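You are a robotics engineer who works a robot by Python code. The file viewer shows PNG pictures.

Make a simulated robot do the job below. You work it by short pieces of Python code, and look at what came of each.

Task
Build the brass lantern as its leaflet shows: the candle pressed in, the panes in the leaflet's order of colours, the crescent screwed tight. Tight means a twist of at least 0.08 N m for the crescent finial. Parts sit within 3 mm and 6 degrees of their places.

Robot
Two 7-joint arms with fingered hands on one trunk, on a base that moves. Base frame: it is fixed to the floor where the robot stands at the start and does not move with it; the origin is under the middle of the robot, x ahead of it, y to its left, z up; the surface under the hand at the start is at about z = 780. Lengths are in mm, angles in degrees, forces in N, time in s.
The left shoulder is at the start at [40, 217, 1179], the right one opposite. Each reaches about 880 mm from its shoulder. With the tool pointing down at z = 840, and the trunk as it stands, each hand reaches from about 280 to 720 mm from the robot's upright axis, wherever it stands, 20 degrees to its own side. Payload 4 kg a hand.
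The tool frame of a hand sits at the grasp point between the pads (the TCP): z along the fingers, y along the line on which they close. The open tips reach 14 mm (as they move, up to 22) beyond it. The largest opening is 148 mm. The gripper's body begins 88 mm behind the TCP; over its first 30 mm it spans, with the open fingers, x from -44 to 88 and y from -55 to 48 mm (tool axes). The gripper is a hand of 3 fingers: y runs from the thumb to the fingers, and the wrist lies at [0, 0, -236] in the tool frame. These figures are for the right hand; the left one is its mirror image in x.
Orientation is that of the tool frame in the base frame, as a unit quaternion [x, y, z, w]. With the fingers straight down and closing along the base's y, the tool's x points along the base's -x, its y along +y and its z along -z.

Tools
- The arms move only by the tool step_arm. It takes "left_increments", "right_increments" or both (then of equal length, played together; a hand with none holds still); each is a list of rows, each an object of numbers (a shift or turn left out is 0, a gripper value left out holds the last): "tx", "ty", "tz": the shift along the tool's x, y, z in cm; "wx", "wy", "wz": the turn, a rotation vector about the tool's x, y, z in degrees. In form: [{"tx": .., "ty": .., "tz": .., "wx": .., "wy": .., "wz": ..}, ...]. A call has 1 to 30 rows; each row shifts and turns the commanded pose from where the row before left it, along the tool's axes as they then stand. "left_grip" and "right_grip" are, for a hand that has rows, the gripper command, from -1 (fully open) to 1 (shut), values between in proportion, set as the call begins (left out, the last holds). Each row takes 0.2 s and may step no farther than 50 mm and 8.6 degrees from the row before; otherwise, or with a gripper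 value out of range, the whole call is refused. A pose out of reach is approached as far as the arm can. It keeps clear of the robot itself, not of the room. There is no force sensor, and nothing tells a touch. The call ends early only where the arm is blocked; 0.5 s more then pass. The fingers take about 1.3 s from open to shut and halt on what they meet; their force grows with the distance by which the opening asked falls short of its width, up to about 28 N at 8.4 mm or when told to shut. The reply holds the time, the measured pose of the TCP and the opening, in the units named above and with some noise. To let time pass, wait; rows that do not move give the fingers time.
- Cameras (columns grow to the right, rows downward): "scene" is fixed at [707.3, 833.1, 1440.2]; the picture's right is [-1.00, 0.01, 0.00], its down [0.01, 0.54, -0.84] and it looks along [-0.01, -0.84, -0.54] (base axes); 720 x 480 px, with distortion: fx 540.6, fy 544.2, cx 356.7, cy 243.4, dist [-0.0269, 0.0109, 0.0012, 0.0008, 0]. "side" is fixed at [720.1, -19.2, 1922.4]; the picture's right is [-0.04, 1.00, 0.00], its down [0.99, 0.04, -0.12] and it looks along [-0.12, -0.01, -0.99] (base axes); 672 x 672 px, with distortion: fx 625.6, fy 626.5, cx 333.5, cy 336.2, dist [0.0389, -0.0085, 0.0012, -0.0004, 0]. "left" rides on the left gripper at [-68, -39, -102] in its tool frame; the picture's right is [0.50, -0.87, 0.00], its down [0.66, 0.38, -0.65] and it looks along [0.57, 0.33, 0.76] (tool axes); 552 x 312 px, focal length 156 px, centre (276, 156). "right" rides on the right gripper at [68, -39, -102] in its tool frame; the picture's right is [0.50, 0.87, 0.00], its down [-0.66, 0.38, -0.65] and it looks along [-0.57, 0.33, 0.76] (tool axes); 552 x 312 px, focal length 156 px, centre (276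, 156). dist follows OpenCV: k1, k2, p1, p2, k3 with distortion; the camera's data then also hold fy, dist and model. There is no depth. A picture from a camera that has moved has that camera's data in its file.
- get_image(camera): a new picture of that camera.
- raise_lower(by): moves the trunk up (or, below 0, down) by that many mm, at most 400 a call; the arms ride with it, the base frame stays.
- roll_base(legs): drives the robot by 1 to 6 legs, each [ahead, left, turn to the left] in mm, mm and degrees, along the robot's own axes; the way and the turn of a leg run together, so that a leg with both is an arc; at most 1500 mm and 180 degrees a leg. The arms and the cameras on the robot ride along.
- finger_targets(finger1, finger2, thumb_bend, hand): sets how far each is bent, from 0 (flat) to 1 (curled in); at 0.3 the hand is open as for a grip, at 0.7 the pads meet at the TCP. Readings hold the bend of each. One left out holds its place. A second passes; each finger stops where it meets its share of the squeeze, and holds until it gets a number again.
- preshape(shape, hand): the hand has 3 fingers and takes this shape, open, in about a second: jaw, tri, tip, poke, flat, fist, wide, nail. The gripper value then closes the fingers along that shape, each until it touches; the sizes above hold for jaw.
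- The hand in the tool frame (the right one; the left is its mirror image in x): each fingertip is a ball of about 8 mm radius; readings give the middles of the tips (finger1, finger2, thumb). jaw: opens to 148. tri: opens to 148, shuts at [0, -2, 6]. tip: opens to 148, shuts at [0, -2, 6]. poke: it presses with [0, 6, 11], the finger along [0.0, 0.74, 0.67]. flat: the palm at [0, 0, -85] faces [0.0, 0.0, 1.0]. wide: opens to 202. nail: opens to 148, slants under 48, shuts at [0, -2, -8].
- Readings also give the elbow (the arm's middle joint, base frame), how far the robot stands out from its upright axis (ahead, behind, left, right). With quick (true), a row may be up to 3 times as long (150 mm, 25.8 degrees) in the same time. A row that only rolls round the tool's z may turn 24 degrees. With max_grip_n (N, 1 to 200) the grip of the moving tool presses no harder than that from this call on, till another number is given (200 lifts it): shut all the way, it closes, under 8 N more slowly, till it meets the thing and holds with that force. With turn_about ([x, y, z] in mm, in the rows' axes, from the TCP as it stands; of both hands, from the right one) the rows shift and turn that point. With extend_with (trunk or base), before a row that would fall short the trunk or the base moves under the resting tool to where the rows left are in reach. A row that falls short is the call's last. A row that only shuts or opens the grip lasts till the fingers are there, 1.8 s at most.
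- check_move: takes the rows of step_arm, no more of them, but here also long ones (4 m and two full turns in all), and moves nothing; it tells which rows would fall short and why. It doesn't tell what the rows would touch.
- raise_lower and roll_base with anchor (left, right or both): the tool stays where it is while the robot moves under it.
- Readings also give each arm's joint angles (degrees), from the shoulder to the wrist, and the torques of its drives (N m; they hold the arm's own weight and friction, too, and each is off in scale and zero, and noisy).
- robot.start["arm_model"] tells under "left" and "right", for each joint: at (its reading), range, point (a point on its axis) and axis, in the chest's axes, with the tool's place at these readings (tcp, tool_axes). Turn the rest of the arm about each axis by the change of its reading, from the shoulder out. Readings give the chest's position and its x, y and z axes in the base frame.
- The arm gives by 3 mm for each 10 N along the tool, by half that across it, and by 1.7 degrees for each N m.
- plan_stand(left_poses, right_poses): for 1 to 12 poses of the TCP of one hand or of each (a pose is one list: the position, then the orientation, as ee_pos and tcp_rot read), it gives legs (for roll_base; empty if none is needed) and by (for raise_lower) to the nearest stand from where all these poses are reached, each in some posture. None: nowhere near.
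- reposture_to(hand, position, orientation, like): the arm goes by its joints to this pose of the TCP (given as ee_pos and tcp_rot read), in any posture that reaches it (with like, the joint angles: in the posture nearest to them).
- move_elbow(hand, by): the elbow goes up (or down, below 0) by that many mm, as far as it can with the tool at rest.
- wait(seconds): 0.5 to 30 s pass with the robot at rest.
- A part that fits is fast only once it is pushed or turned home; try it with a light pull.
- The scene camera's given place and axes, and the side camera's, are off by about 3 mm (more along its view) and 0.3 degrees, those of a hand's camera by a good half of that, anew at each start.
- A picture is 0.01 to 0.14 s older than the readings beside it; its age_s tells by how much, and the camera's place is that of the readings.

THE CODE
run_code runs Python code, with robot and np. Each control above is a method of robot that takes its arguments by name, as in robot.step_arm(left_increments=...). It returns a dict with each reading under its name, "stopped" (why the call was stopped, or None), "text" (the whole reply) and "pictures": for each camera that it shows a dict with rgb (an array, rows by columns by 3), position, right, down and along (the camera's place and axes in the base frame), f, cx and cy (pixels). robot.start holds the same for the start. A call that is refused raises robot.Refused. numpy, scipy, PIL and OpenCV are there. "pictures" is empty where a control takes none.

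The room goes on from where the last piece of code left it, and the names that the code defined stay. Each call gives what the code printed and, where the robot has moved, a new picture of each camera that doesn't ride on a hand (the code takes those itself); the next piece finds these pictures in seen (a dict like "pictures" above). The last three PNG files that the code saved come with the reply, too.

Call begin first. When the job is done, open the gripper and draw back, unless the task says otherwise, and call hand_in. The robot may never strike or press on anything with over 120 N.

Request:
begin()

```text
The code runs in /workdir/runs/start0.
clock: 0.0
left_ee_pos: [449.3, 46.1, 1108.6]
left_tcp_rot: [-0.001, 1.0, 0.001, -0.001]
left_width: 148.0
left_shape: jaw
left_bend: [0.3, 0.3, 0.3]
left_fingertips: [[-71.0, 40.6, 6.2], [71.4, 41.0, 6.2], [-0.4, -82.0, 6.2]]
left_joint angles: [106.6, 19.6, -81.8, 98.5, -116.7, 125.8, -52.6]
left_joint torques: [15.21, 0.24, 8.5, -2.01, 0.07, -0.32, 0.03]
left_elbow: [377.7, 312.3, 1285.2]
right_ee_pos: [384.9, -353.0, 1134.2]
right_tcp_rot: [0.0, 1.0, 0.0, 0.0]
right_width: 147.9
right_shape: jaw
right_bend: [0.3, 0.3, 0.3]
right_fingertips: [[71.0, 40.7, 5.9], [-70.8, 41.0, 6.2], [-0.2, -82.1, 5.8]]
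right_joint angles: [-17.3, 129.9, 26.4, 112.6, -82.1, 95.1, 96.0]
right_joint torques: [6.92, 7.29, 4.07, -3.08, -0.06, -0.01, 0.02]
right_elbow: [139.3, -488.6, 1405.9]
trunk travel left (down, up): [-350.0, 156.0]
robot x, y, heading: [-3.8, 2.2, 0.1]
stands out: [545.0, 276.0, 372.0, 572.0]
chest position: [4.7, -1.4, 1179.6]
chest axes: [[1.0, 0.0, -0.004], [0.0, 1.0, 0.0013], [0.004, -0.0013, 1.0]]
at 0 s; pictures: scene, side
```

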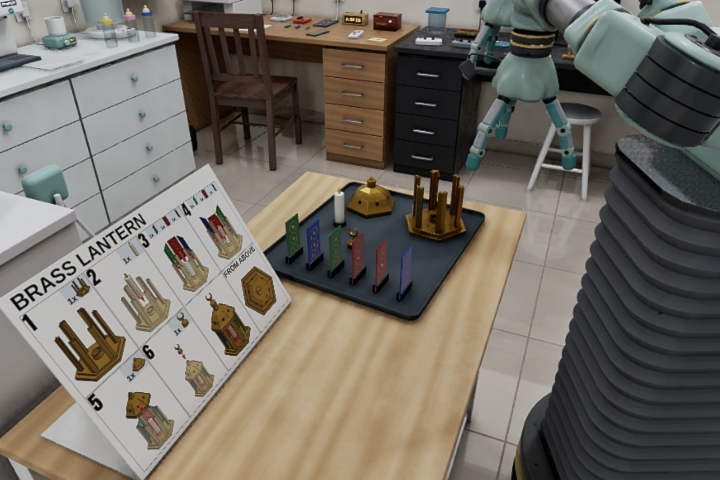

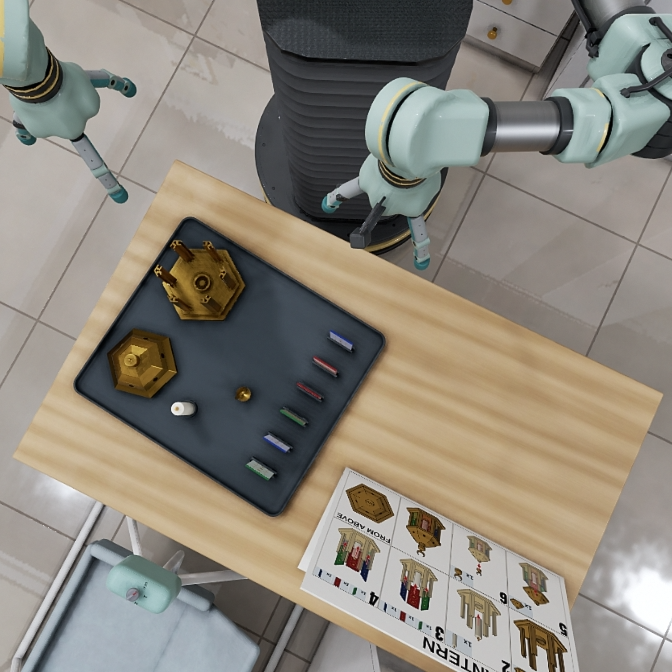

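```python
from PIL import Image
import cv2, json, time
print(robot.start.keys())
print(robot.start["arm_model"])
P=robot.start["pictures"]
for k,v in P.items(): print(k,{a:(b if a!='rgb' else b.shape) for a,b in v.items()})
def crop(rgb,box,s,name):
    im=Image.fromarray(rgb).crop(box); im=im.resize((int(im.width*s),int(im.height*s)),Image.LANCZOS); im.save(name)
crop(P['scene']['rgb'],(0,150,310,480),4,'a.png')
crop(P['scene']['rgb'],(250,150,500,330),5,'b.png')
crop(P['side']['rgb'],(50,190,400,530),4,'c.png')
```

```text
dict_keys(['stopped', 'text', 'clock', 'left_ee_pos', 'left_tcp_rot', 'left_width', 'left_shape', 'left_bend', 'left_fingertips', 'left_joint angles', 'left_joint torques', 'left_elbow', 'right_ee_pos', 'right_tcp_rot', 'right_width', 'right_shape', 'right_bend', 'right_fingertips', 'right_joint angles', 'right_joint torques', 'right_elbow', 'trunk travel left (down, up)', 'robot x, y, heading', 'stands out', 'chest position', 'chest axes', 'pictures', 'arm_model'])
{'left': {'at': [106.65, 19.63, -81.79, 98.55, -116.66, 125.82, -52.62], 'range': [[-66.0, 170.0], [-23.0, 147.0], [-147.0, 147.0], [2.0, 144.0], [-164.0, 164.0], [-164.0, 164.0], [-172.0, 172.0]], 'point': [[35.3, 147.9, 0.8], [35.3, 218.0, 0.7], [134.1, 254.9, 30.6], [372.8, 312.9, 107.5], [413.3, 232.3, 133.6], [439.7, 48.8, 169.7], [440.0, 48.7, 114.7]], 'axis': [[0.0, -1.0, 0.0013], [-0.2903, 0.0012, 0.9569], [-0.9013, -0.3363, -0.273], [0.3332, -0.1356, -0.933], [-0.1398, 0.9716, -0.1911], [0.5222, 0.6888, 0.5028], [-0.007, 0.0015, 1.0]], 'slides': [False, False, False, False, False, False, False], 'tcp': [441.3, 48.5, -66.0], 'tool_axes': [[-1.0, 0.0, -0.007], [0.0001, 1.0, -0.0015], [0.007, -0.0015, -1.0]]}, 'right': {'at': [-17.31, 129.87, 26.42, 112.58, -82.06, 95.06, 95.98], 'range':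 [[-66.0, 170.0], [-23.0, 147.0], [-147.0, 147.0], [2.0, 144.0], [-164.0, 164.0], [-164.0, 164.0], [-172.0, 172.0]], 'point': [[35.3, -144.9, 1.1], [35.3, -215.1, 1.2], [55.9, -299.1, 68.5], [132.8, -486.6, 227.3], [221.2, -455.0, 229.2], [374.3, -349.6, 195.7], [374.8, -349.6, 140.7]], 'axis': [[0.0, -1.0, 0.0013], [-0.9559, 0.0004, 0.2938], [0.1883, -0.7668, 0.6137], [-0.2234, 0.575, 0.787], [0.8107, 0.5579, -0.1775], [-0.0853, 0.861, -0.5014], [0.0084, -0.0006, -1.0]], 'slides': [False, False, False, False, False, False, False], 'tcp': [376.3, -349.7, -40.0], 'tool_axes': [[-1.0, 0.0007, -0.0084], [0.0007, 1.0, -0.0006], [0.0084, -0.0006, -1.0]]}}
scene {'position': array([ 707.3,  833.1, 1440.2]), 'right': array([-0.9999,  0.0133,  0.    ]), 'down': array([ 0.0072,  0.5403, -0.8414]), 'along': array([-0.0112, -0.8414, -0.5404]), 'f': 540.6, 'cx': 356.7, 'cy': 243.4, 'fy': 544.2, 'dist': array([-0.0269,  0.0109,  0.0012,  0.0008,  0.    ]), 'model': 'radial', 'age_s': 0.042, 'rgb': (480, 720, 3)}
right {'position': array([ 319.1, -391.3, 1236.2]), 'right': array([-4.996e-01,  8.663e-01,  7.000e-04]), 'down': array([0.6552, 0.3774, 0.6545]), 'along': array([ 0.5667,  0.3274, -0.7561]), 'f': 156.1, 'cx': 276.0, 'cy': 156.0, 'age_s': 0.051, 'rgb': (312, 552, 3)}
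left {'position': array([ 517.7,    7.1, 1210. ]), 'right': array([-4.998e-01, -8.661e-01, -5.000e-04]), 'down': array([-0.6544,  0.3773,  0.6552]), 'along': array([-0.5672,  0.3279, -0.7555]), 'f': 156.1, 'cx': 276.0, 'cy': 156.0, 'age_s': 0.036, 'rgb': (312, 552, 3)}
side {'position': array([ 720.1,  -19.2, 1922.4]), 'right': array([-0.0438,  0.999 ,  0.    ]), 'down': array([ 0.9922,  0.0435, -0.1172]), 'along': array([-0.1171, -0.0051, -0.9931]), 'f': 625.6, 'cx': 333.5, 'cy': 336.2, 'fy': 626.5, 'dist': array([ 0.0389, -0.0085,  0.0012, -0.0004,  0.    ]), 'model': 'radial', 'age_s': 0.023, 'rgb': (672, 672, 3)}
at 0 s; pictures: a.png, b.png, c.png
```

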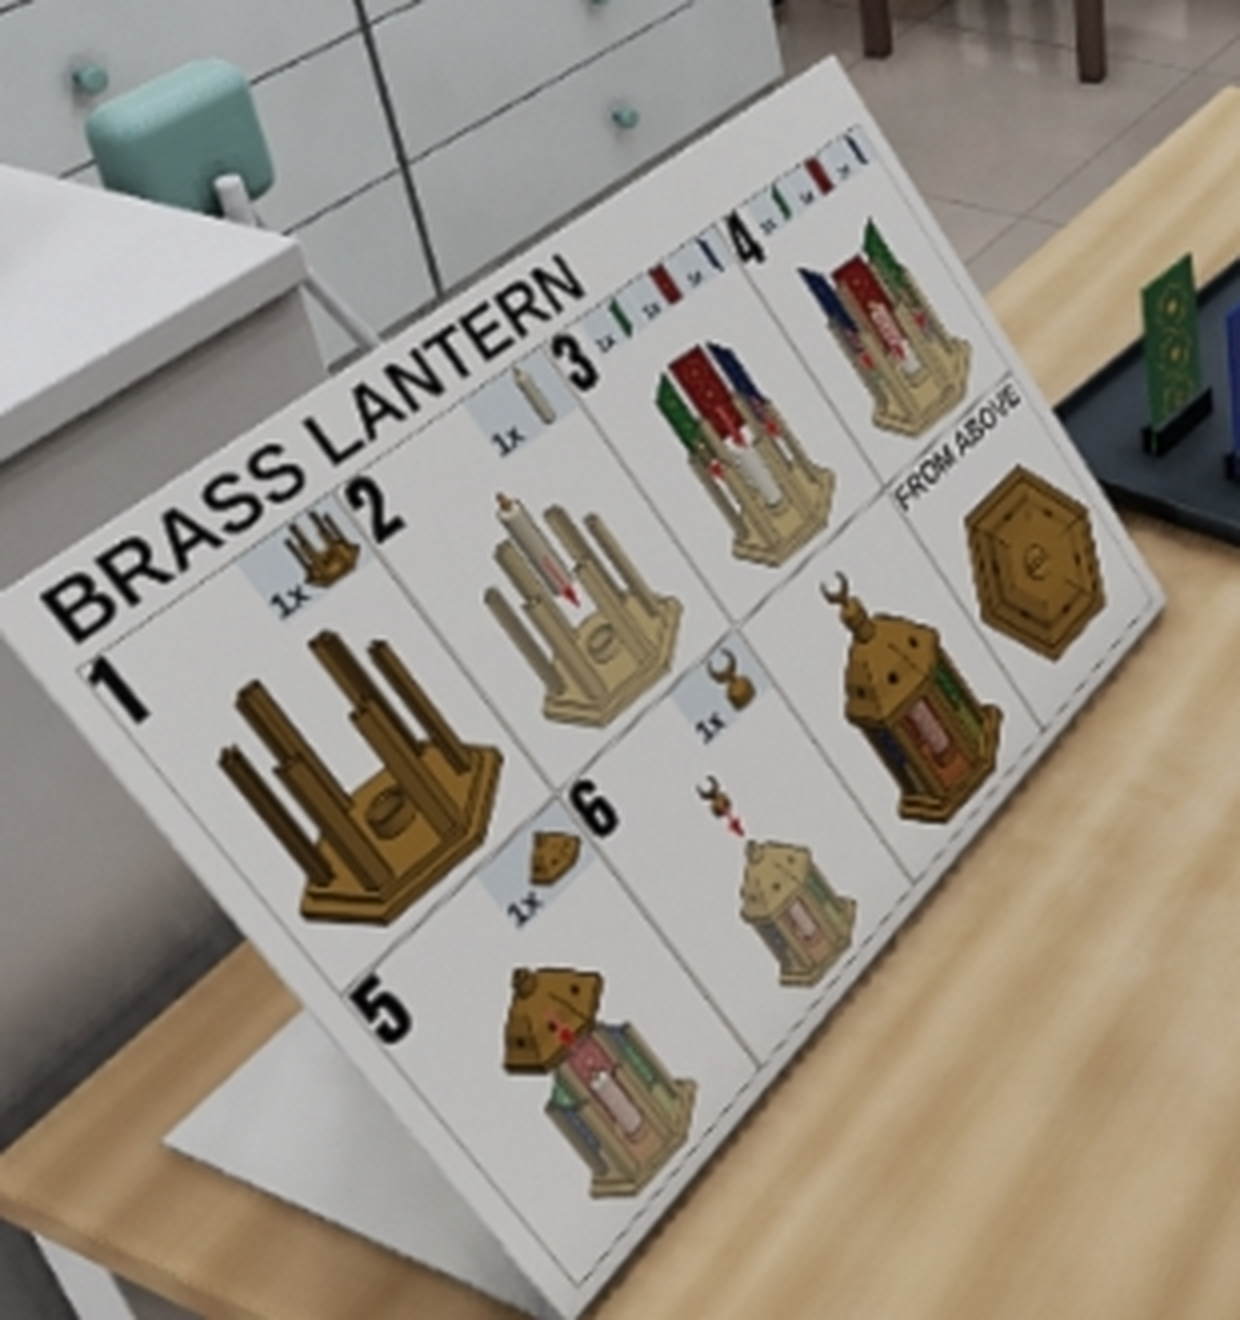

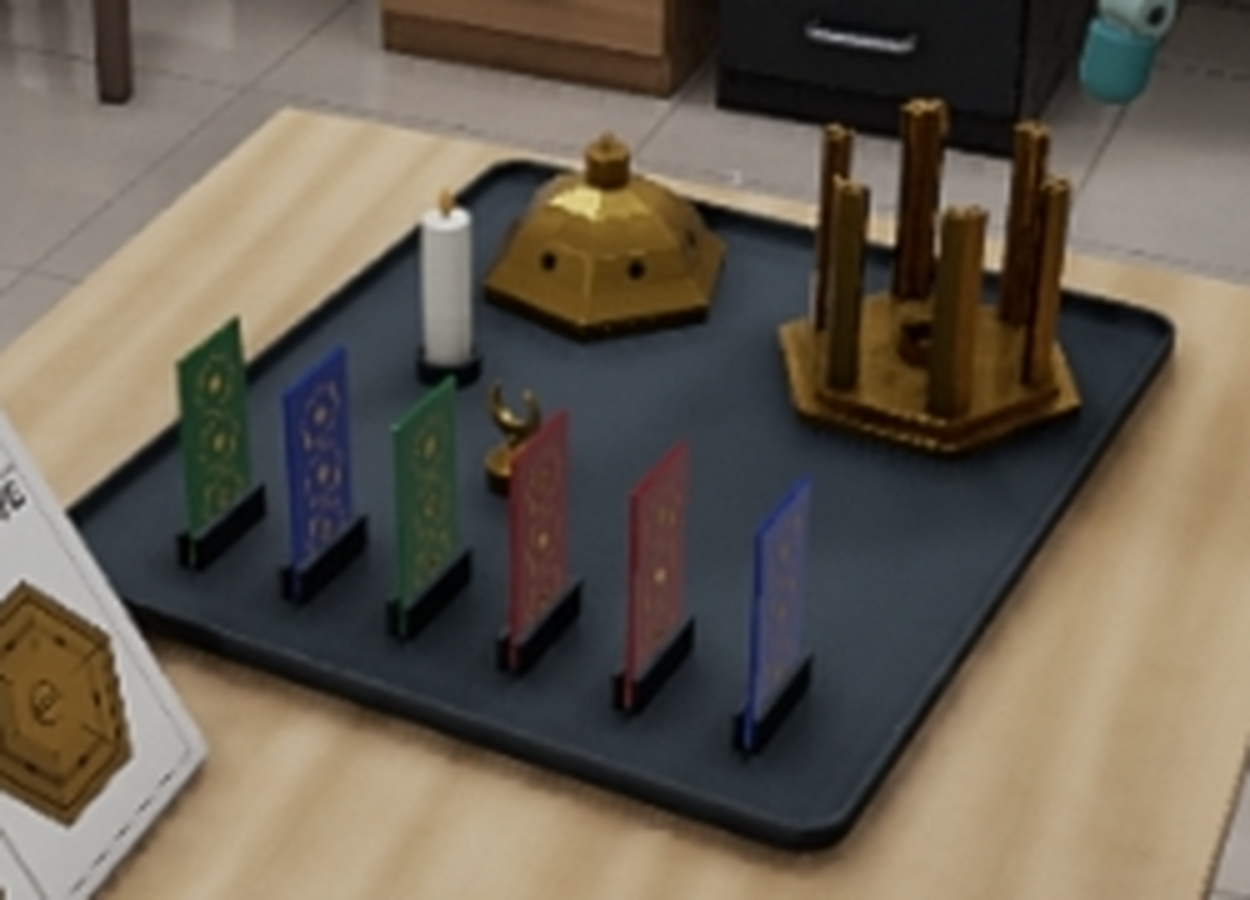

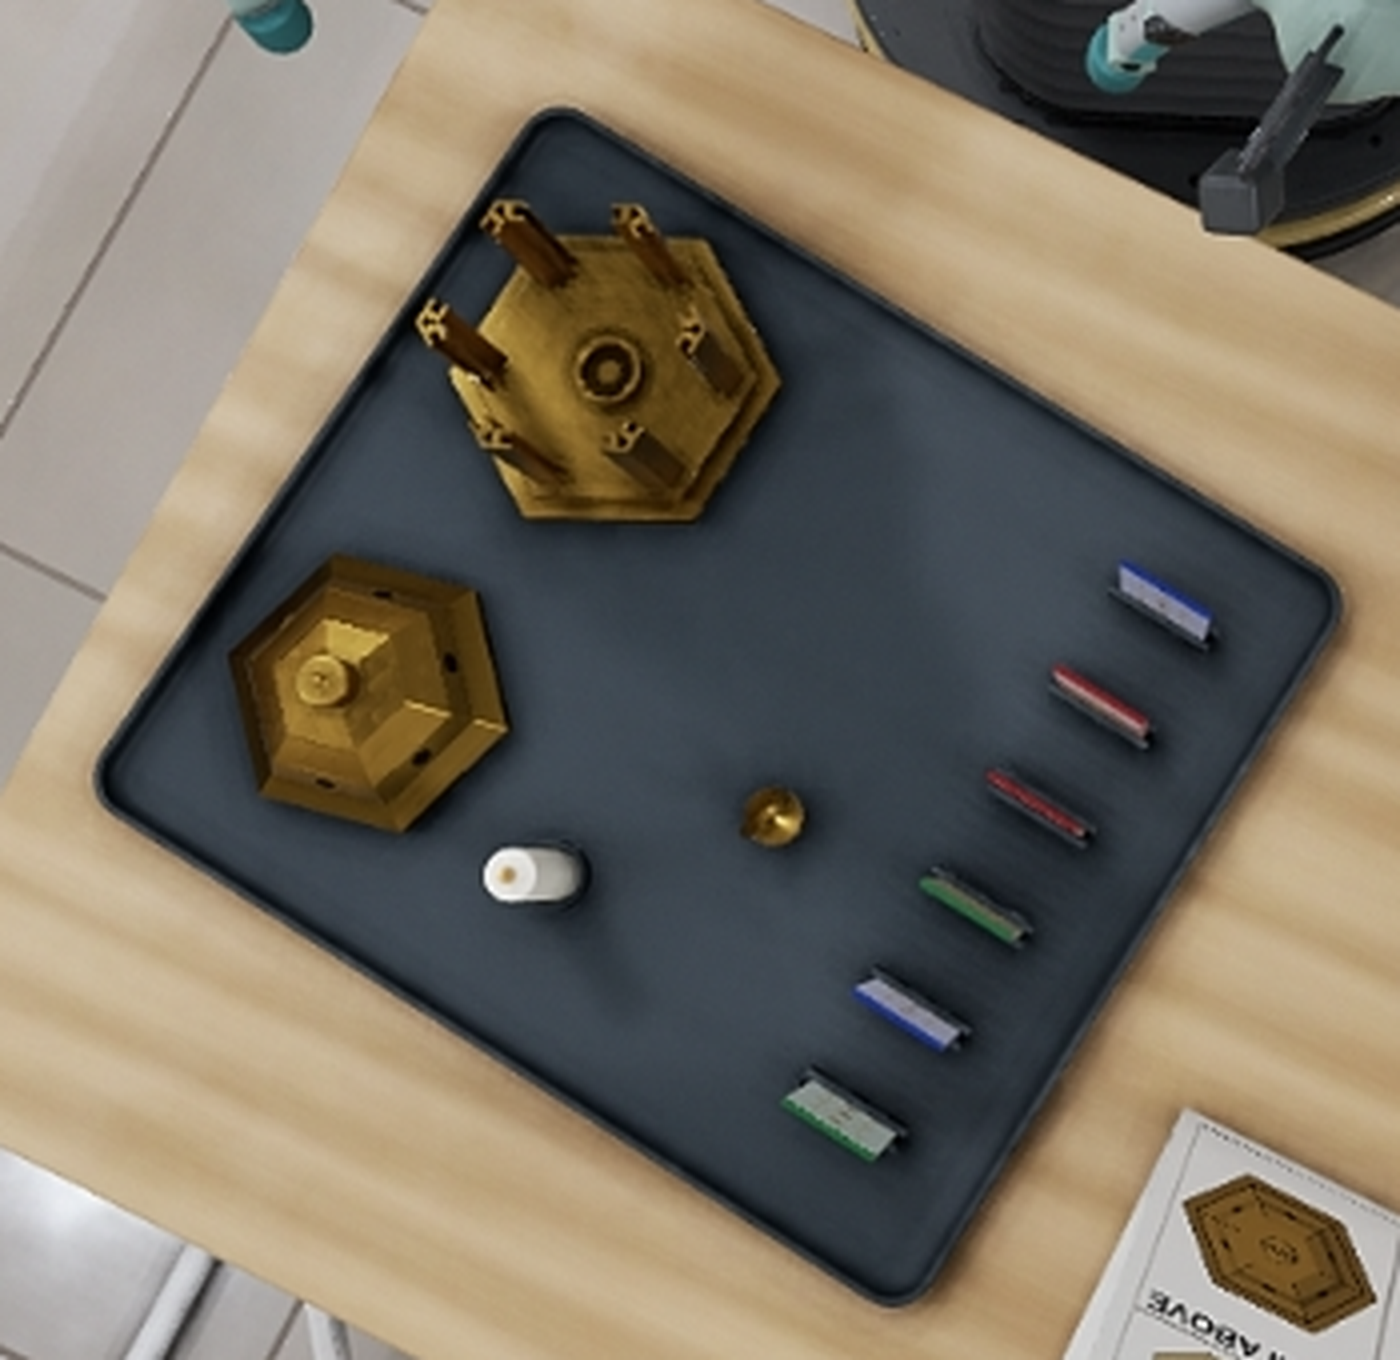

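```python
from scipy.spatial.transform import Rotation as Rot
from scipy.optimize import least_squares
np.set_printoptions(precision=2,suppress=True,linewidth=160)
def camR(c): 
    R=np.array([c['right'],c['down'],c['along']],float)
    U,_,Vt=np.linalg.svd(R); return U@Vt
def proj(c,X):
    X=np.atleast_2d(np.array(X,float)); q=(X-c['position'])@camR(c).T
    x=q[:,0]/q[:,2]; y=q[:,1]/q[:,2]
    d=c.get('dist',None)
    if d is not None:
        k1,k2,p1,p2,k3=d; r2=x*x+y*y; s=1+k1*r2+k2*r2**2+k3*r2**3
        x,y=x*s+2*p1*x*y+p2*(r2+2*x*x), y*s+p1*(r2+2*y*y)+2*p2*x*y
    return np.stack([c['f']*x+c['cx'],c.get('fy',c['f'])*y+c['cy']],1)
def ray(c,uv):
    K=np.array([[c['f'],0,c['cx']],[0,c.get('fy',c['f']),c['cy']],[0,0,1]])
    d=c.get('dist',None)
    p=cv2.undistortPoints(np.array(uv,float).reshape(1,1,2),K,np.array(d,float) if d is not None else None).ravel()
    v=camR(c).T@np.array([p[0],p[1],1]); return v/np.linalg.norm(v)
def onz(c,uv,z):
    v=ray(c,uv); return c['position']+v*(z-c['position'][2])/v[2]
def tri(obs):
    A=np.zeros((3,3));b=np.zeros(3)
    for c,uv in obs:
        v=ray(c,uv); M=np.eye(3)-np.outer(v,v); A+=M; b+=M@c['position']
    X=np.linalg.solve(A,b)
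    return X,[np.round(proj(c,X)[0]-uv,1).tolist() for c,uv in obs]
def avg(cam,n=8):
    ps=[robot.get_image(camera=cam)['pictures'][cam] for i in range(n)]
    c=dict(ps[-1]); c['rgb']=np.mean([p['rgb'].astype(float) for p in ps],0).round().astype(np.uint8)
    for k in ['position','right','down','along']: c[k]=np.mean([p[k] for p in ps],0)
    return c
t=time.time()
S0=avg('scene'); T0=avg('side'); print(time.time()-t)
# rectify leaflet
src=np.float32([[-5,301],[208.5,163.5],[291.5,301],[143,481]]); dst=np.float32([[0,0],[1500,0],[1500,950],[0,950]])
H=cv2.getPerspectiveTransform(src,dst)
Image.fromarray(cv2.warpPerspective(S0['rgb'],H,(1500,950),flags=cv2.INTER_LANCZOS4)).save('a.png')
im=Image.fromarray(T0['rgb']).crop((290,450,600,672)).resize((1550,1110),Image.LANCZOS).rotate(180+26,Image.BICUBIC); im.save('b.png')
```

```text
11.725192070007324
at 0 s; pictures: a.png, b.png
```

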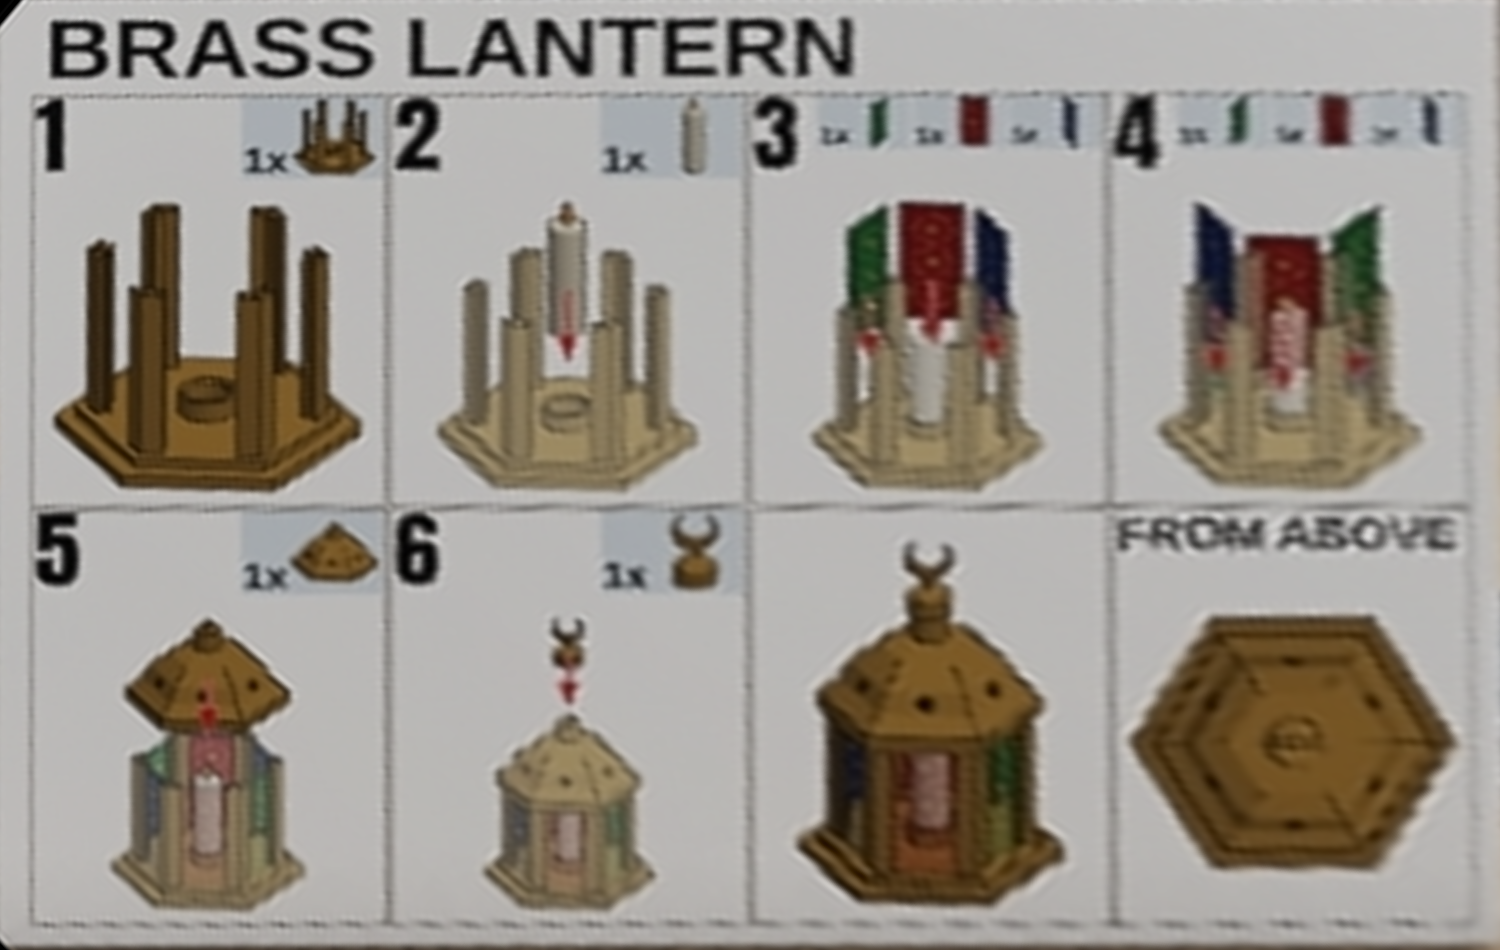

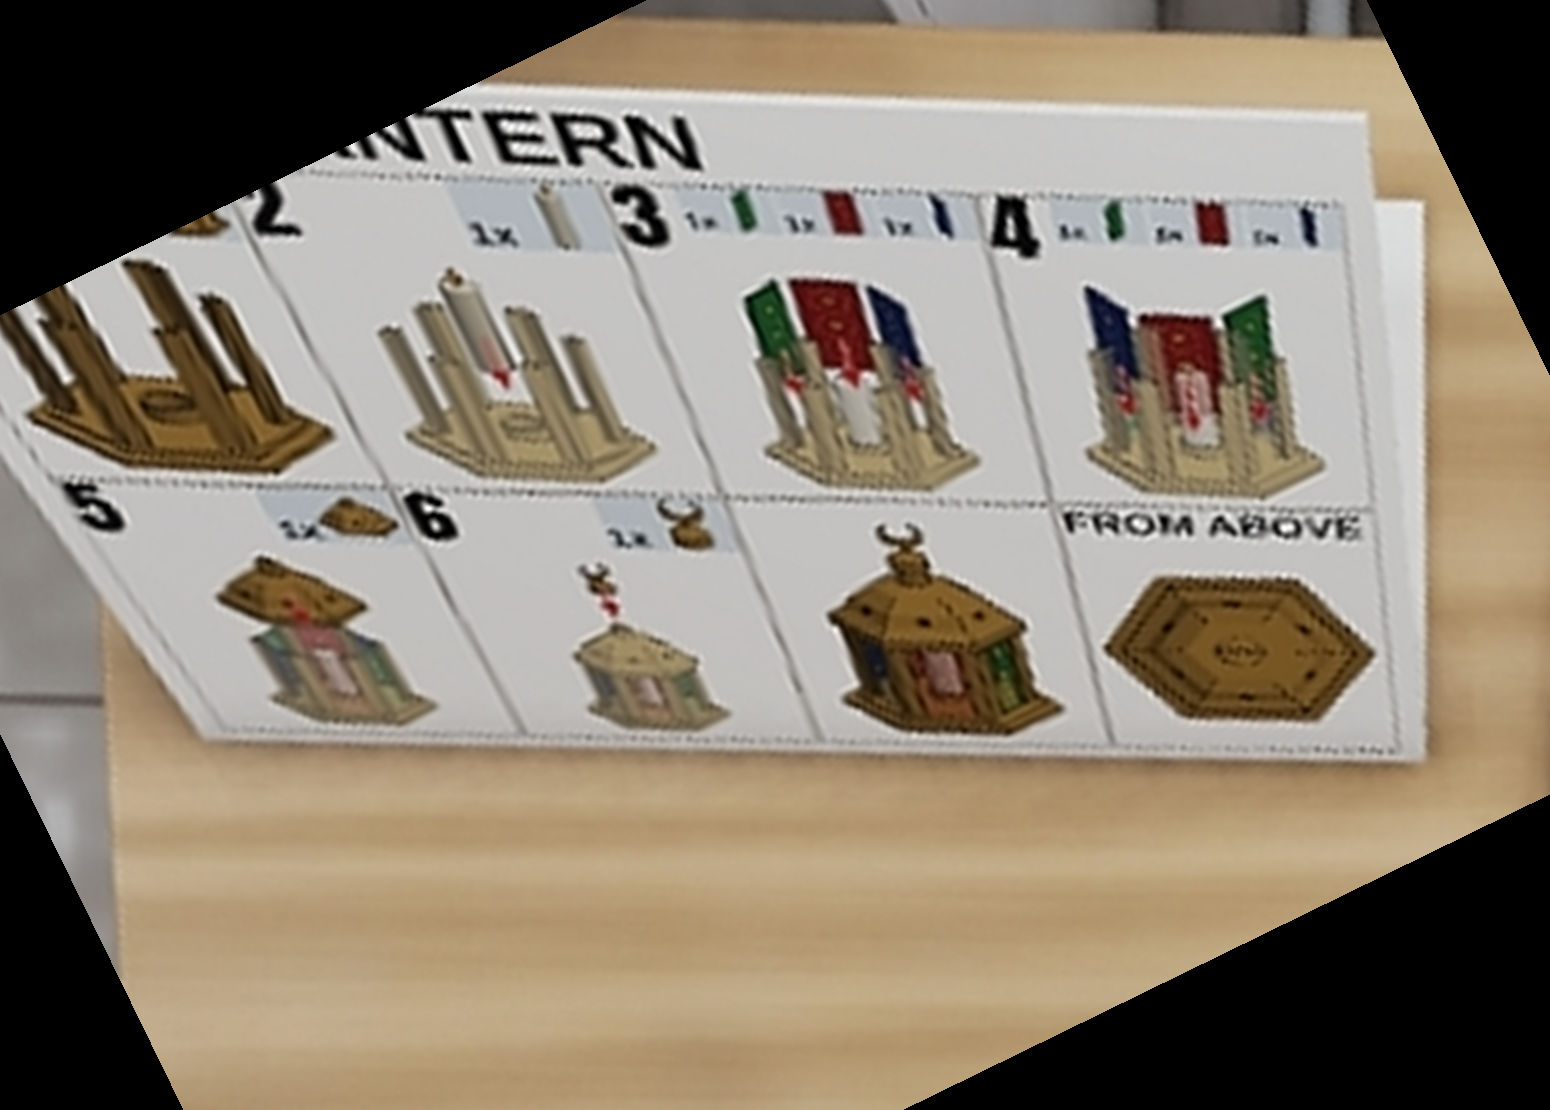

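```python
sc=lambda x,y:(250+x/5,150+y/5); sd=lambda x,y:(50+x/4,190+y/4)
pts={'candle top':((446,216),(509,874)),'wick':((446,190),(505,875)),'dome stud':((607,137),(320,680)),
'g1 a':((238,317),(783,1103)),'g1 b':((179,361),(878,1157)),
'b1 a':((342,347),(855,990)),'b1 b':((284,393),(948,1047)),
'g2 a':((453,378),(922,881)),'g2 b':((394,426),(1010,940)),
'r1 a':((567,410),(990,774)),'r1 b':((512,460),(1082,832)),
'r2 a':((686,443),(1056,668)),'r2 b':((632,495),(1147,725)),
'b2 a':((806,479),(1123,563)),'b2 b':((757,532),(1212,620)),
'post1':((923,104),(505,218)),'post2':((1031,126),(630,218)),'post3':((1056,183),(692,330)),'post4':((964,212),(622,436)),'post5':((848,183),(490,436)),'post6':((836,129),(432,322)),
'table corner':((287,108),None)}
for k,(a,b) in pts.items():
    if b: print(k,*tri([(S0,sc(*a)),(T0,sd(*b))]))
print(tri([(S0,(307.5,171.5)),(T0,(13,458))]),tri([(S0,(527,211)),(T0,(176,160))]))
print(onz(T0,(663,396),780))
for n in ['left','right']:
    crop(P[n]['rgb'],(0,0,552,312),2,n+'.png')
```

```text
candle top [ 730.66 -281.23  861.97] [[1.0, -0.0], [-0.1, 1.4]]
wick [ 730.7  -279.32  876.28] [[0.9, -0.0], [-0.1, 1.2]]
dome stud [ 652.82 -367.44  859.99] [[1.0, -0.1], [-0.1, 1.5]]
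g1 a [ 817.23 -158.48  878.88] [[0.6, 0.0], [-0.0, 0.8]]
g1 b [ 837.39 -118.19  881.39] [[0.9, 0.0], [0.0, 1.1]]
b1 a [ 771.41 -131.7   879.61] [[1.0, 0.0], [-0.0, 1.2]]
b1 b [792.63 -92.13 881.67] [[1.0, 0.0], [-0.0, 1.3]]
g2 a [ 725.66 -106.7   879.42] [[0.8, -0.0], [-0.0, 1.0]]
g2 b [748.25 -69.09 880.23] [[0.9, -0.0], [-0.0, 1.1]]
r1 a [680.31 -80.89 879.82] [[0.8, -0.0], [-0.0, 0.9]]
r1 b [702.49 -41.53 881.74] [[0.7, -0.0], [-0.0, 0.9]]
r2 a [634.85 -55.62 880.01] [[0.7, -0.0], [-0.1, 0.8]]
r2 b [657.33 -16.62 881.79] [[0.8, -0.0], [-0.1, 1.0]]
b2 a [590.09 -29.68 879.97] [[1.0, -0.1], [-0.1, 1.1]]
b2 b [612.35   8.59 881.79] [[0.9, -0.1], [-0.1, 0.9]]
post1 [ 489.23 -288.07  919.34] [[11.5, -2.3], [-1.1, 16.2]]
post2 [ 469.25 -235.53  929.08] [[3.1, -0.5], [-0.5, 4.2]]
post3 [ 485.84 -208.83  911.63] [[-8.2, 0.9], [1.7, -10.6]]
post4 [ 522.24 -240.82  881.65] [[-9.7, 0.8], [1.9, -12.6]]
post5 [ 544.35 -301.74  867.35] [[0.2, -0.0], [-0.0, 0.3]]
post6 [ 525.16 -323.16  889.09] [[10.3, -1.7], [-0.9, 14.6]]
(array([ 829.09, -587.96,  773.13]), [[0.3, 0.0], [-0.1, 0.6]]) (array([ 265.24, -337.36,  780.85]), [[0.6, -0.1], [-0.1, 0.8]])
[667.19 572.44 780.  ]
at 0 s; pictures: left.png, right.png
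```

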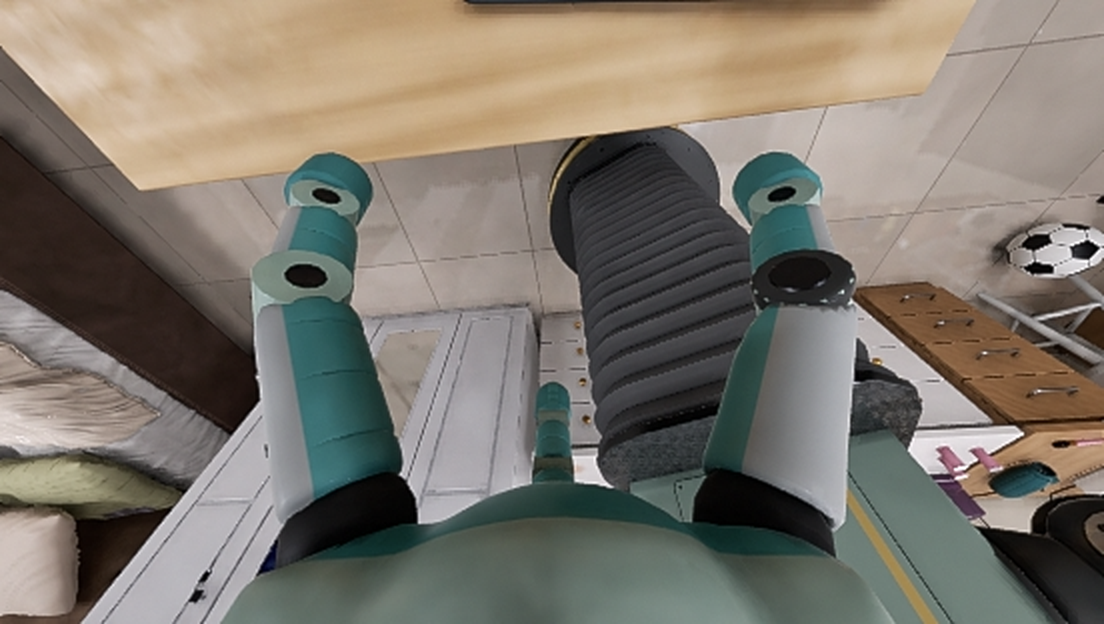

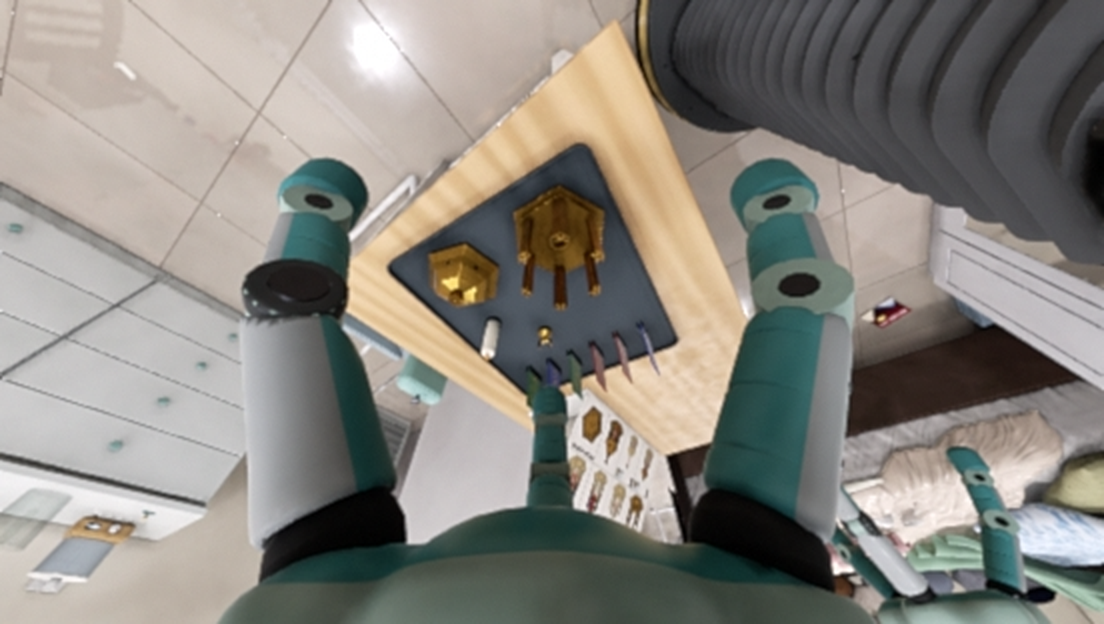

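```python
pp={'f':((923,104),(432,322)),'a':((1031,126),(505,218)),'b':((1056,183),(630,218)),'c':((964,212),(692,330)),'d':((848,183),(622,436)),'e':((836,129),(490,436))}
X=[]
for k,(a,b) in pp.items():
    x,r=tri([(S0,sc(*a)),(T0,sd(*b))]); X.append(x); print(k,x,r)
X=np.array(X); c=X.mean(0); print(c,np.linalg.norm((X-c)[:,:2],axis=1),np.degrees(np.arctan2(*(X-c)[:,1::-1].T)))
print('finial',tri([(S0,sc(517,425)),(T0,sd(765,818))]))
crop(T0['rgb'],(145,230,255,330),12,'a.png')
crop(S0['rgb'],(325,165,475,255),10,'b.png')
crop(T0['rgb'],(100,320,270,430),9,'c.png')
```

```text
f [ 505.93 -320.77  899.03] [[1.5, -0.2], [-0.2, 2.1]]
a [ 460.4  -293.4   900.62] [[1.3, -0.2], [-0.2, 1.8]]
b [ 457.38 -242.27  897.36] [[1.4, -0.2], [-0.2, 1.9]]
c [ 503.38 -213.21  898.1 ] [[1.2, -0.2], [-0.2, 1.6]]
d [ 550.34 -238.94  899.42] [[1.6, -0.2], [-0.2, 2.1]]
e [ 551.27 -293.19  899.39] [[0.9, -0.1], [-0.1, 1.2]]
[ 504.79 -266.96  898.99] [53.82 51.66 53.45 53.77 53.49 53.37] [ -88.78 -149.22  152.49   91.49   31.6   -29.43]
finial (array([ 700.34, -183.45,  809.34]), [[0.3, -0.0], [-0.0, 0.4]])
at 0 s; pictures: a.png, b.png, c.png
```

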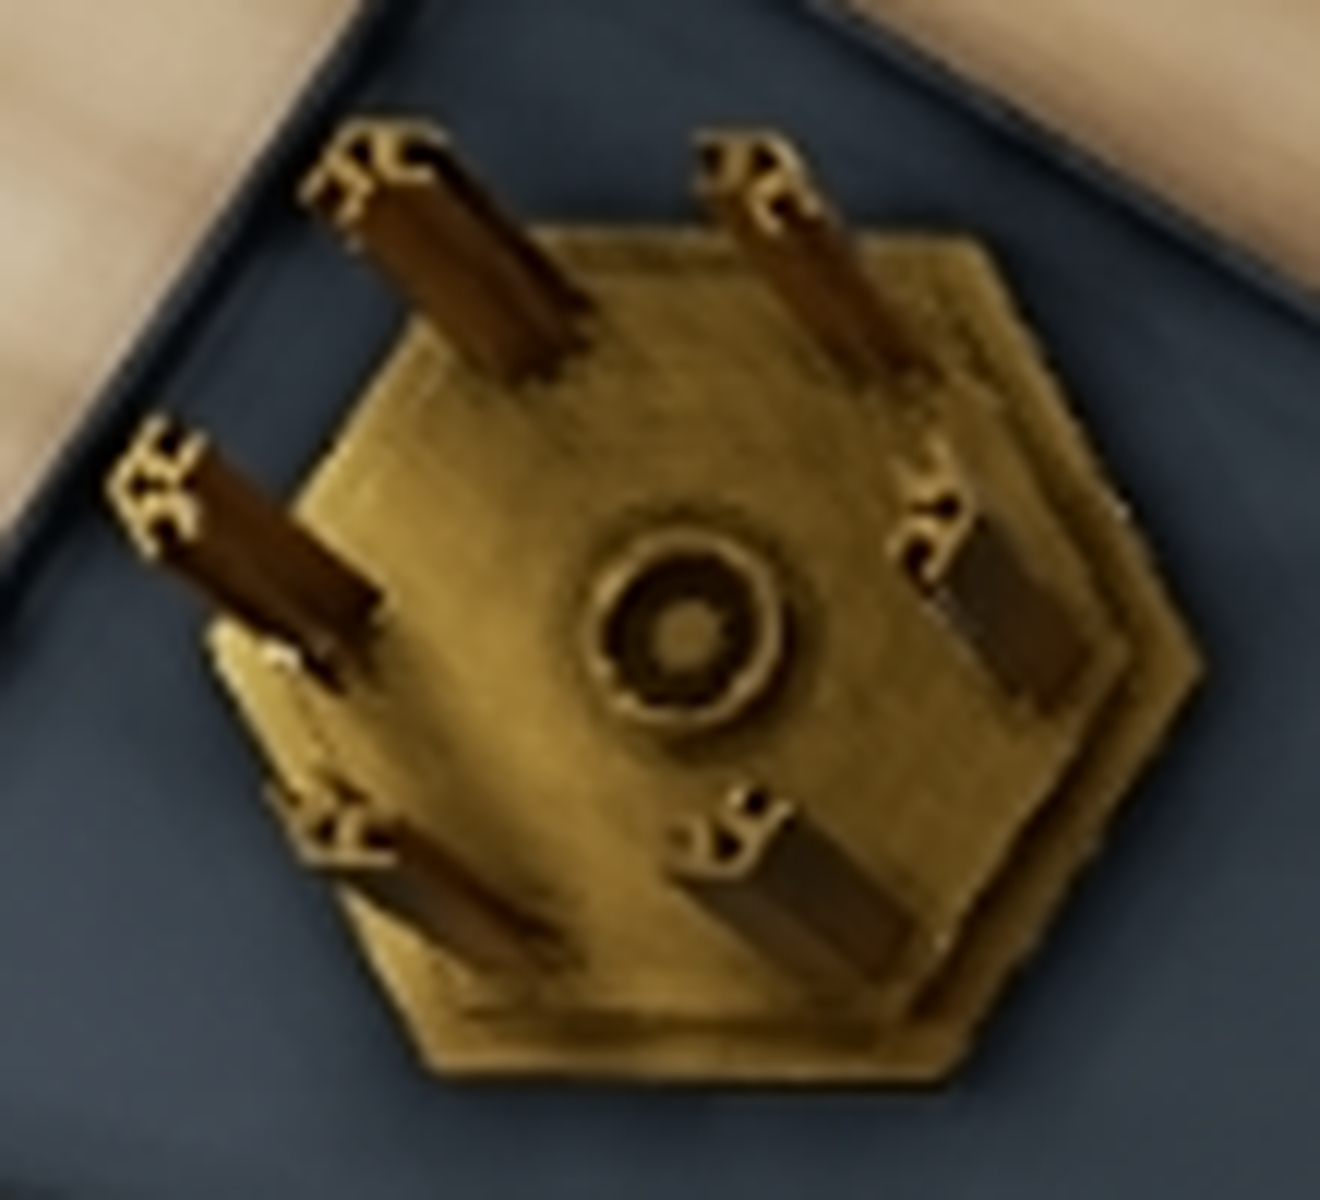

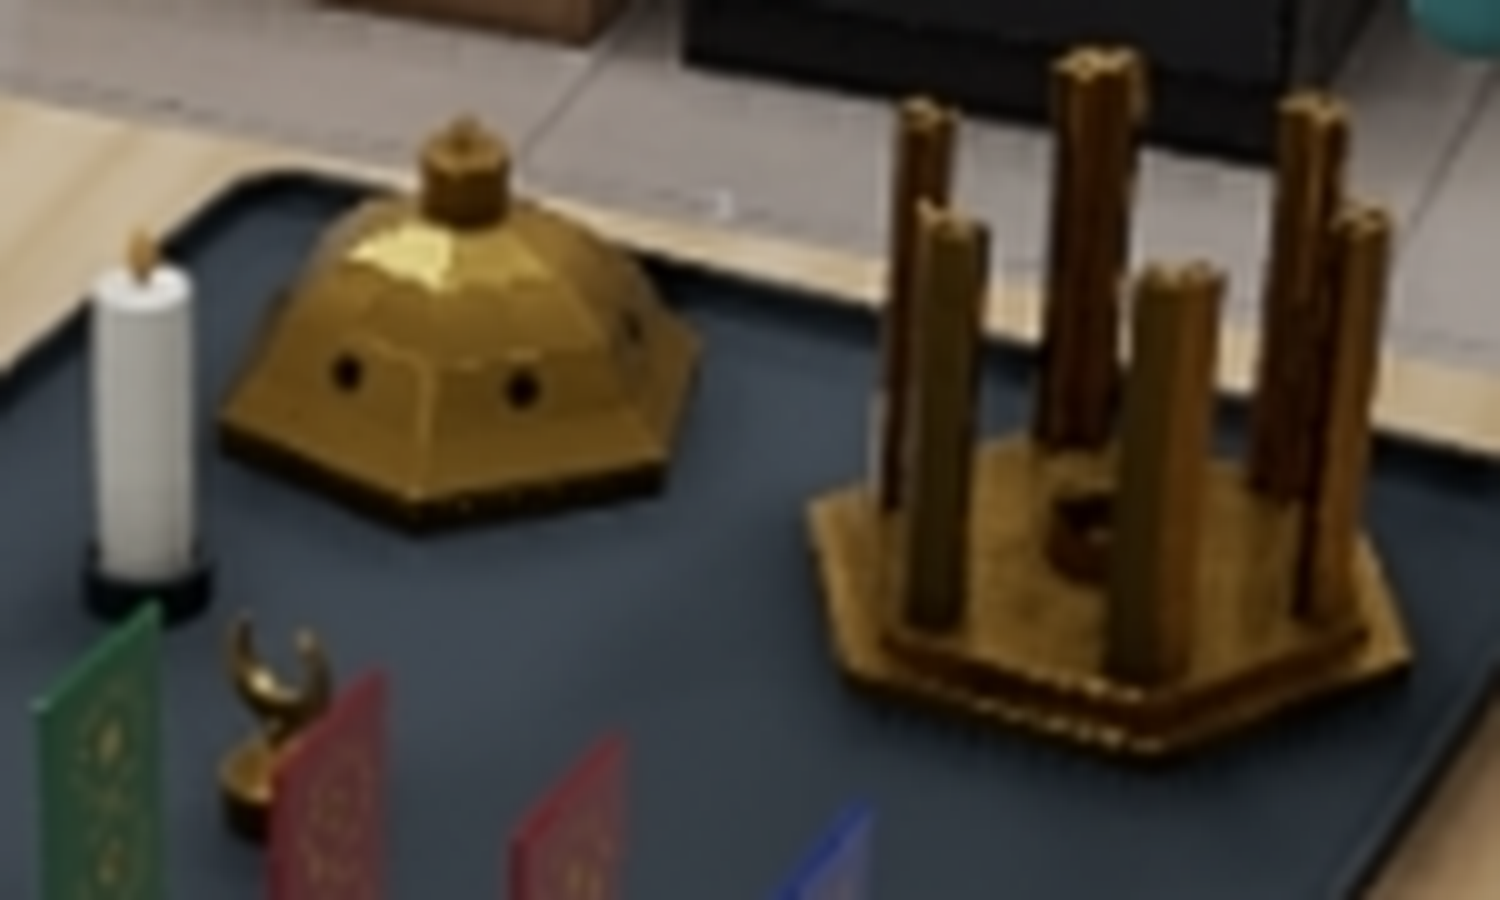

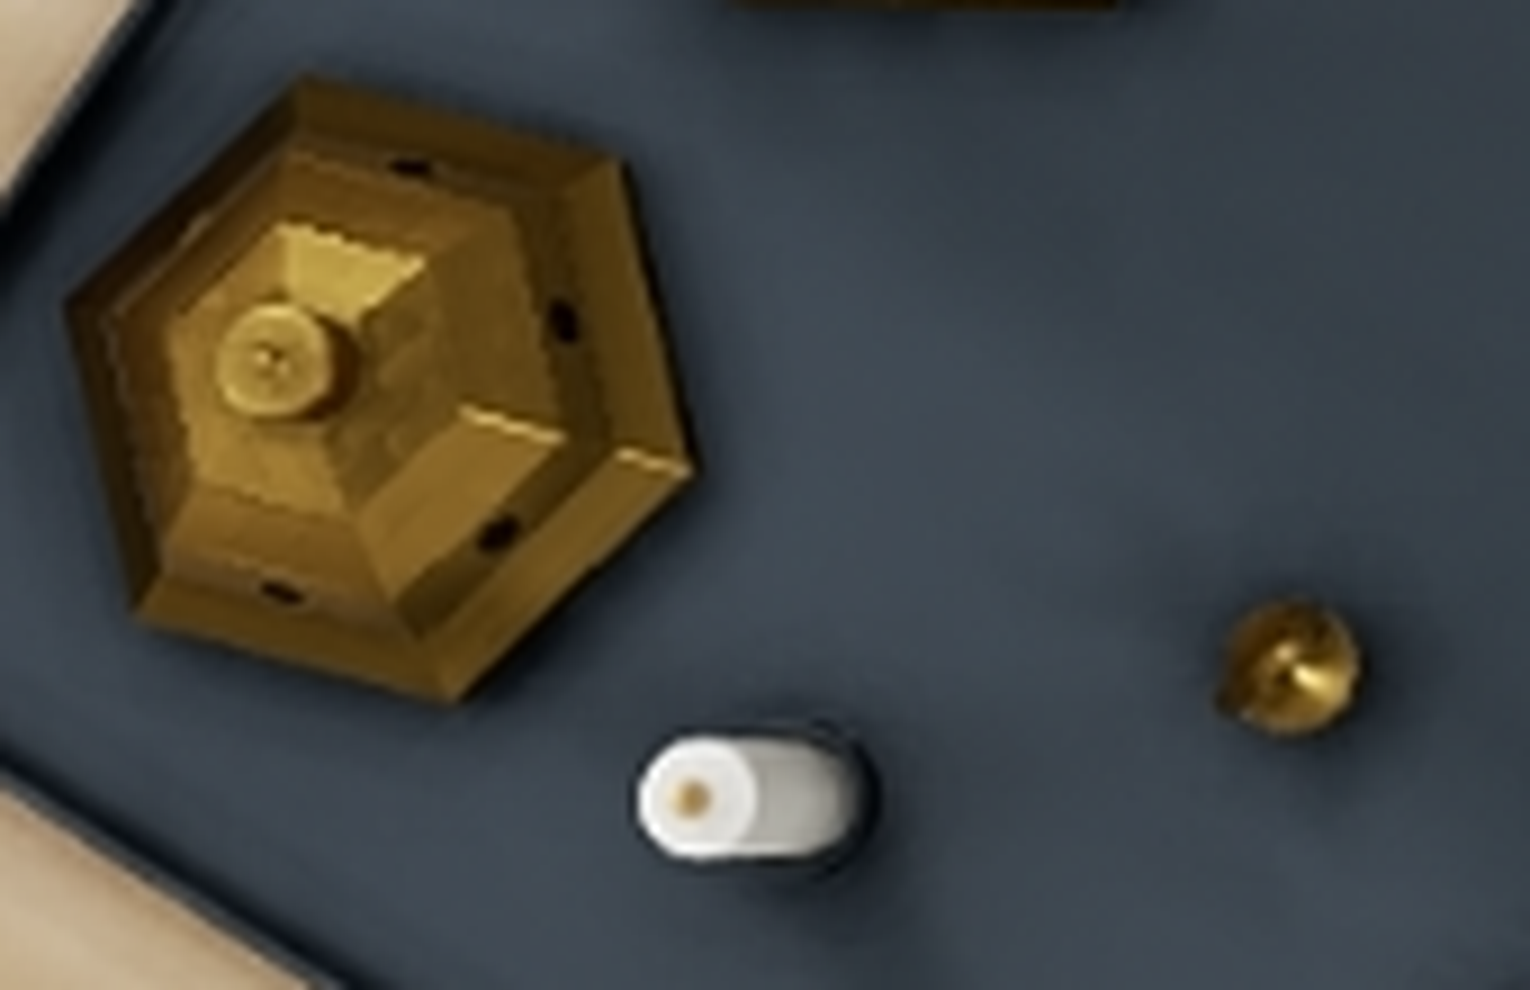

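```python
r=robot.get_image(camera='right'); print(r.keys()); print(r['text'])
t=time.time()
rs=[robot.wait(seconds=0.5) for i in range(8)]
print(time.time()-t)
for r in rs: print(r['clock'],r['right_ee_pos'],r['right_tcp_rot'],r['right_width'],r['right_joint torques'],r['robot x, y, heading'],r['chest position'])
print(rs[-1]['text'])
```

```text
dict_keys(['stopped', 'text', 'taken', 'pictures'])
taken
3.3152401447296143
0.5 [385.2, -353.0, 1134.7] [0.0, 1.0, 0.001, 0.0] 147.9 [7.35, 7.13, 3.83, -2.53, -0.09, 0.02, -0.01] [-3.8, 2.2, 0.1] [4.7, -1.4, 1179.6]
1.0 [384.5, -353.1, 1134.1] [0.0, 1.0, 0.001, 0.0] 147.9 [6.98, 7.2, 4.08, -3.11, 0.0, 0.07, -0.01] [-3.8, 2.2, 0.1] [4.7, -1.4, 1179.6]
1.5 [384.5, -353.1, 1134.1] [0.0, 1.0, 0.001, 0.0] 147.9 [7.02, 7.53, 4.06, -2.92, 0.03, 0.09, -0.07] [-3.8, 2.2, 0.1] [4.7, -1.4, 1179.6]
2.0 [384.5, -353.1, 1134.1] [0.0, 1.0, 0.001, 0.0] 147.9 [6.81, 7.64, 4.35, -3.0, -0.01, 0.01, -0.06] [-3.8, 2.2, 0.1] [4.7, -1.4, 1179.6]
2.5 [384.5, -353.1, 1134.1] [0.0, 1.0, 0.001, 0.0] 147.9 [7.31, 7.49, 4.05, -3.0, -0.03, 0.0, -0.02] [-3.8, 2.2, 0.1] [4.7, -1.4, 1179.6]
3.1 [384.5, -353.1, 1134.1] [0.0, 1.0, 0.001, 0.0] 147.9 [7.22, 7.6, 3.8, -3.03, 0.04, 0.03, 0.0] [-3.8, 2.2, 0.1] [4.7, -1.4, 1179.6]
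3.6 [384.5, -353.1, 1134.1] [0.0, 1.0, 0.001, 0.0] 147.9 [7.05, 7.67, 4.13, -2.81, 0.0, 0.06, 0.03] [-3.8, 2.2, 0.1] [4.7, -1.4, 1179.6]
4.1 [384.5, -353.1, 1134.1] [0.0, 1.0, 0.001, 0.0] 147.9 [6.81, 7.62, 4.04, -2.75, -0.04, 0.08, -0.02] [-3.8, 2.2, 0.1] [4.7, -1.4, 1179.6]
clock: 4.1
left_ee_pos: [449.7, 46.0, 1108.5]
left_tcp_rot: [-0.001, 1.0, 0.001, -0.001]
left_width: 148.0
left_shape: jaw
left_bend: [0.3, 0.3, 0.3]
left_fingertips: [[-71.0, 40.6, 6.2], [71.4, 41.0, 6.2], [-0.4, -82.0, 6.2]]
left_joint angles: [106.7, 19.6, -81.9, 98.4, -116.6, 125.8, -52.7]
left_joint torques: [15.47, 0.39, 8.18, -1.75, 0.02, -0.39, 0.04]
left_elbow: [377.7, 312.3, 1285.2]
right_ee_pos: [384.5, -353.1, 1134.1]
right_tcp_rot: [0.0, 1.0, 0.001, 0.0]
right_width: 147.9
right_shape: jaw
right_bend: [0.3, 0.3, 0.3]
right_fingertips: [[71.0, 40.7, 5.9], [-70.8, 41.0, 6.2], [-0.2, -82.1, 5.8]]
right_joint angles: [-17.3, 129.8, 26.4, 112.6, -82.0, 95.1, 95.9]
right_joint torques: [6.81, 7.62, 4.04, -2.75, -0.04, 0.08, -0.02]
right_elbow: [139.5, -487.6, 1401.2]
trunk travel left (down, up): [-350.0, 156.0]
robot x, y, heading: [-3.8, 2.2, 0.1]
stands out: [545.0, 276.0, 371.0, 572.0]
chest position: [4.7, -1.4, 1179.6]
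chest axes: [[1.0, 0.0, -0.004], [0.0, 1.0, 0.0013], [0.004, -0.0013, 1.0]]
at 4 s; pictures: scene, side
```

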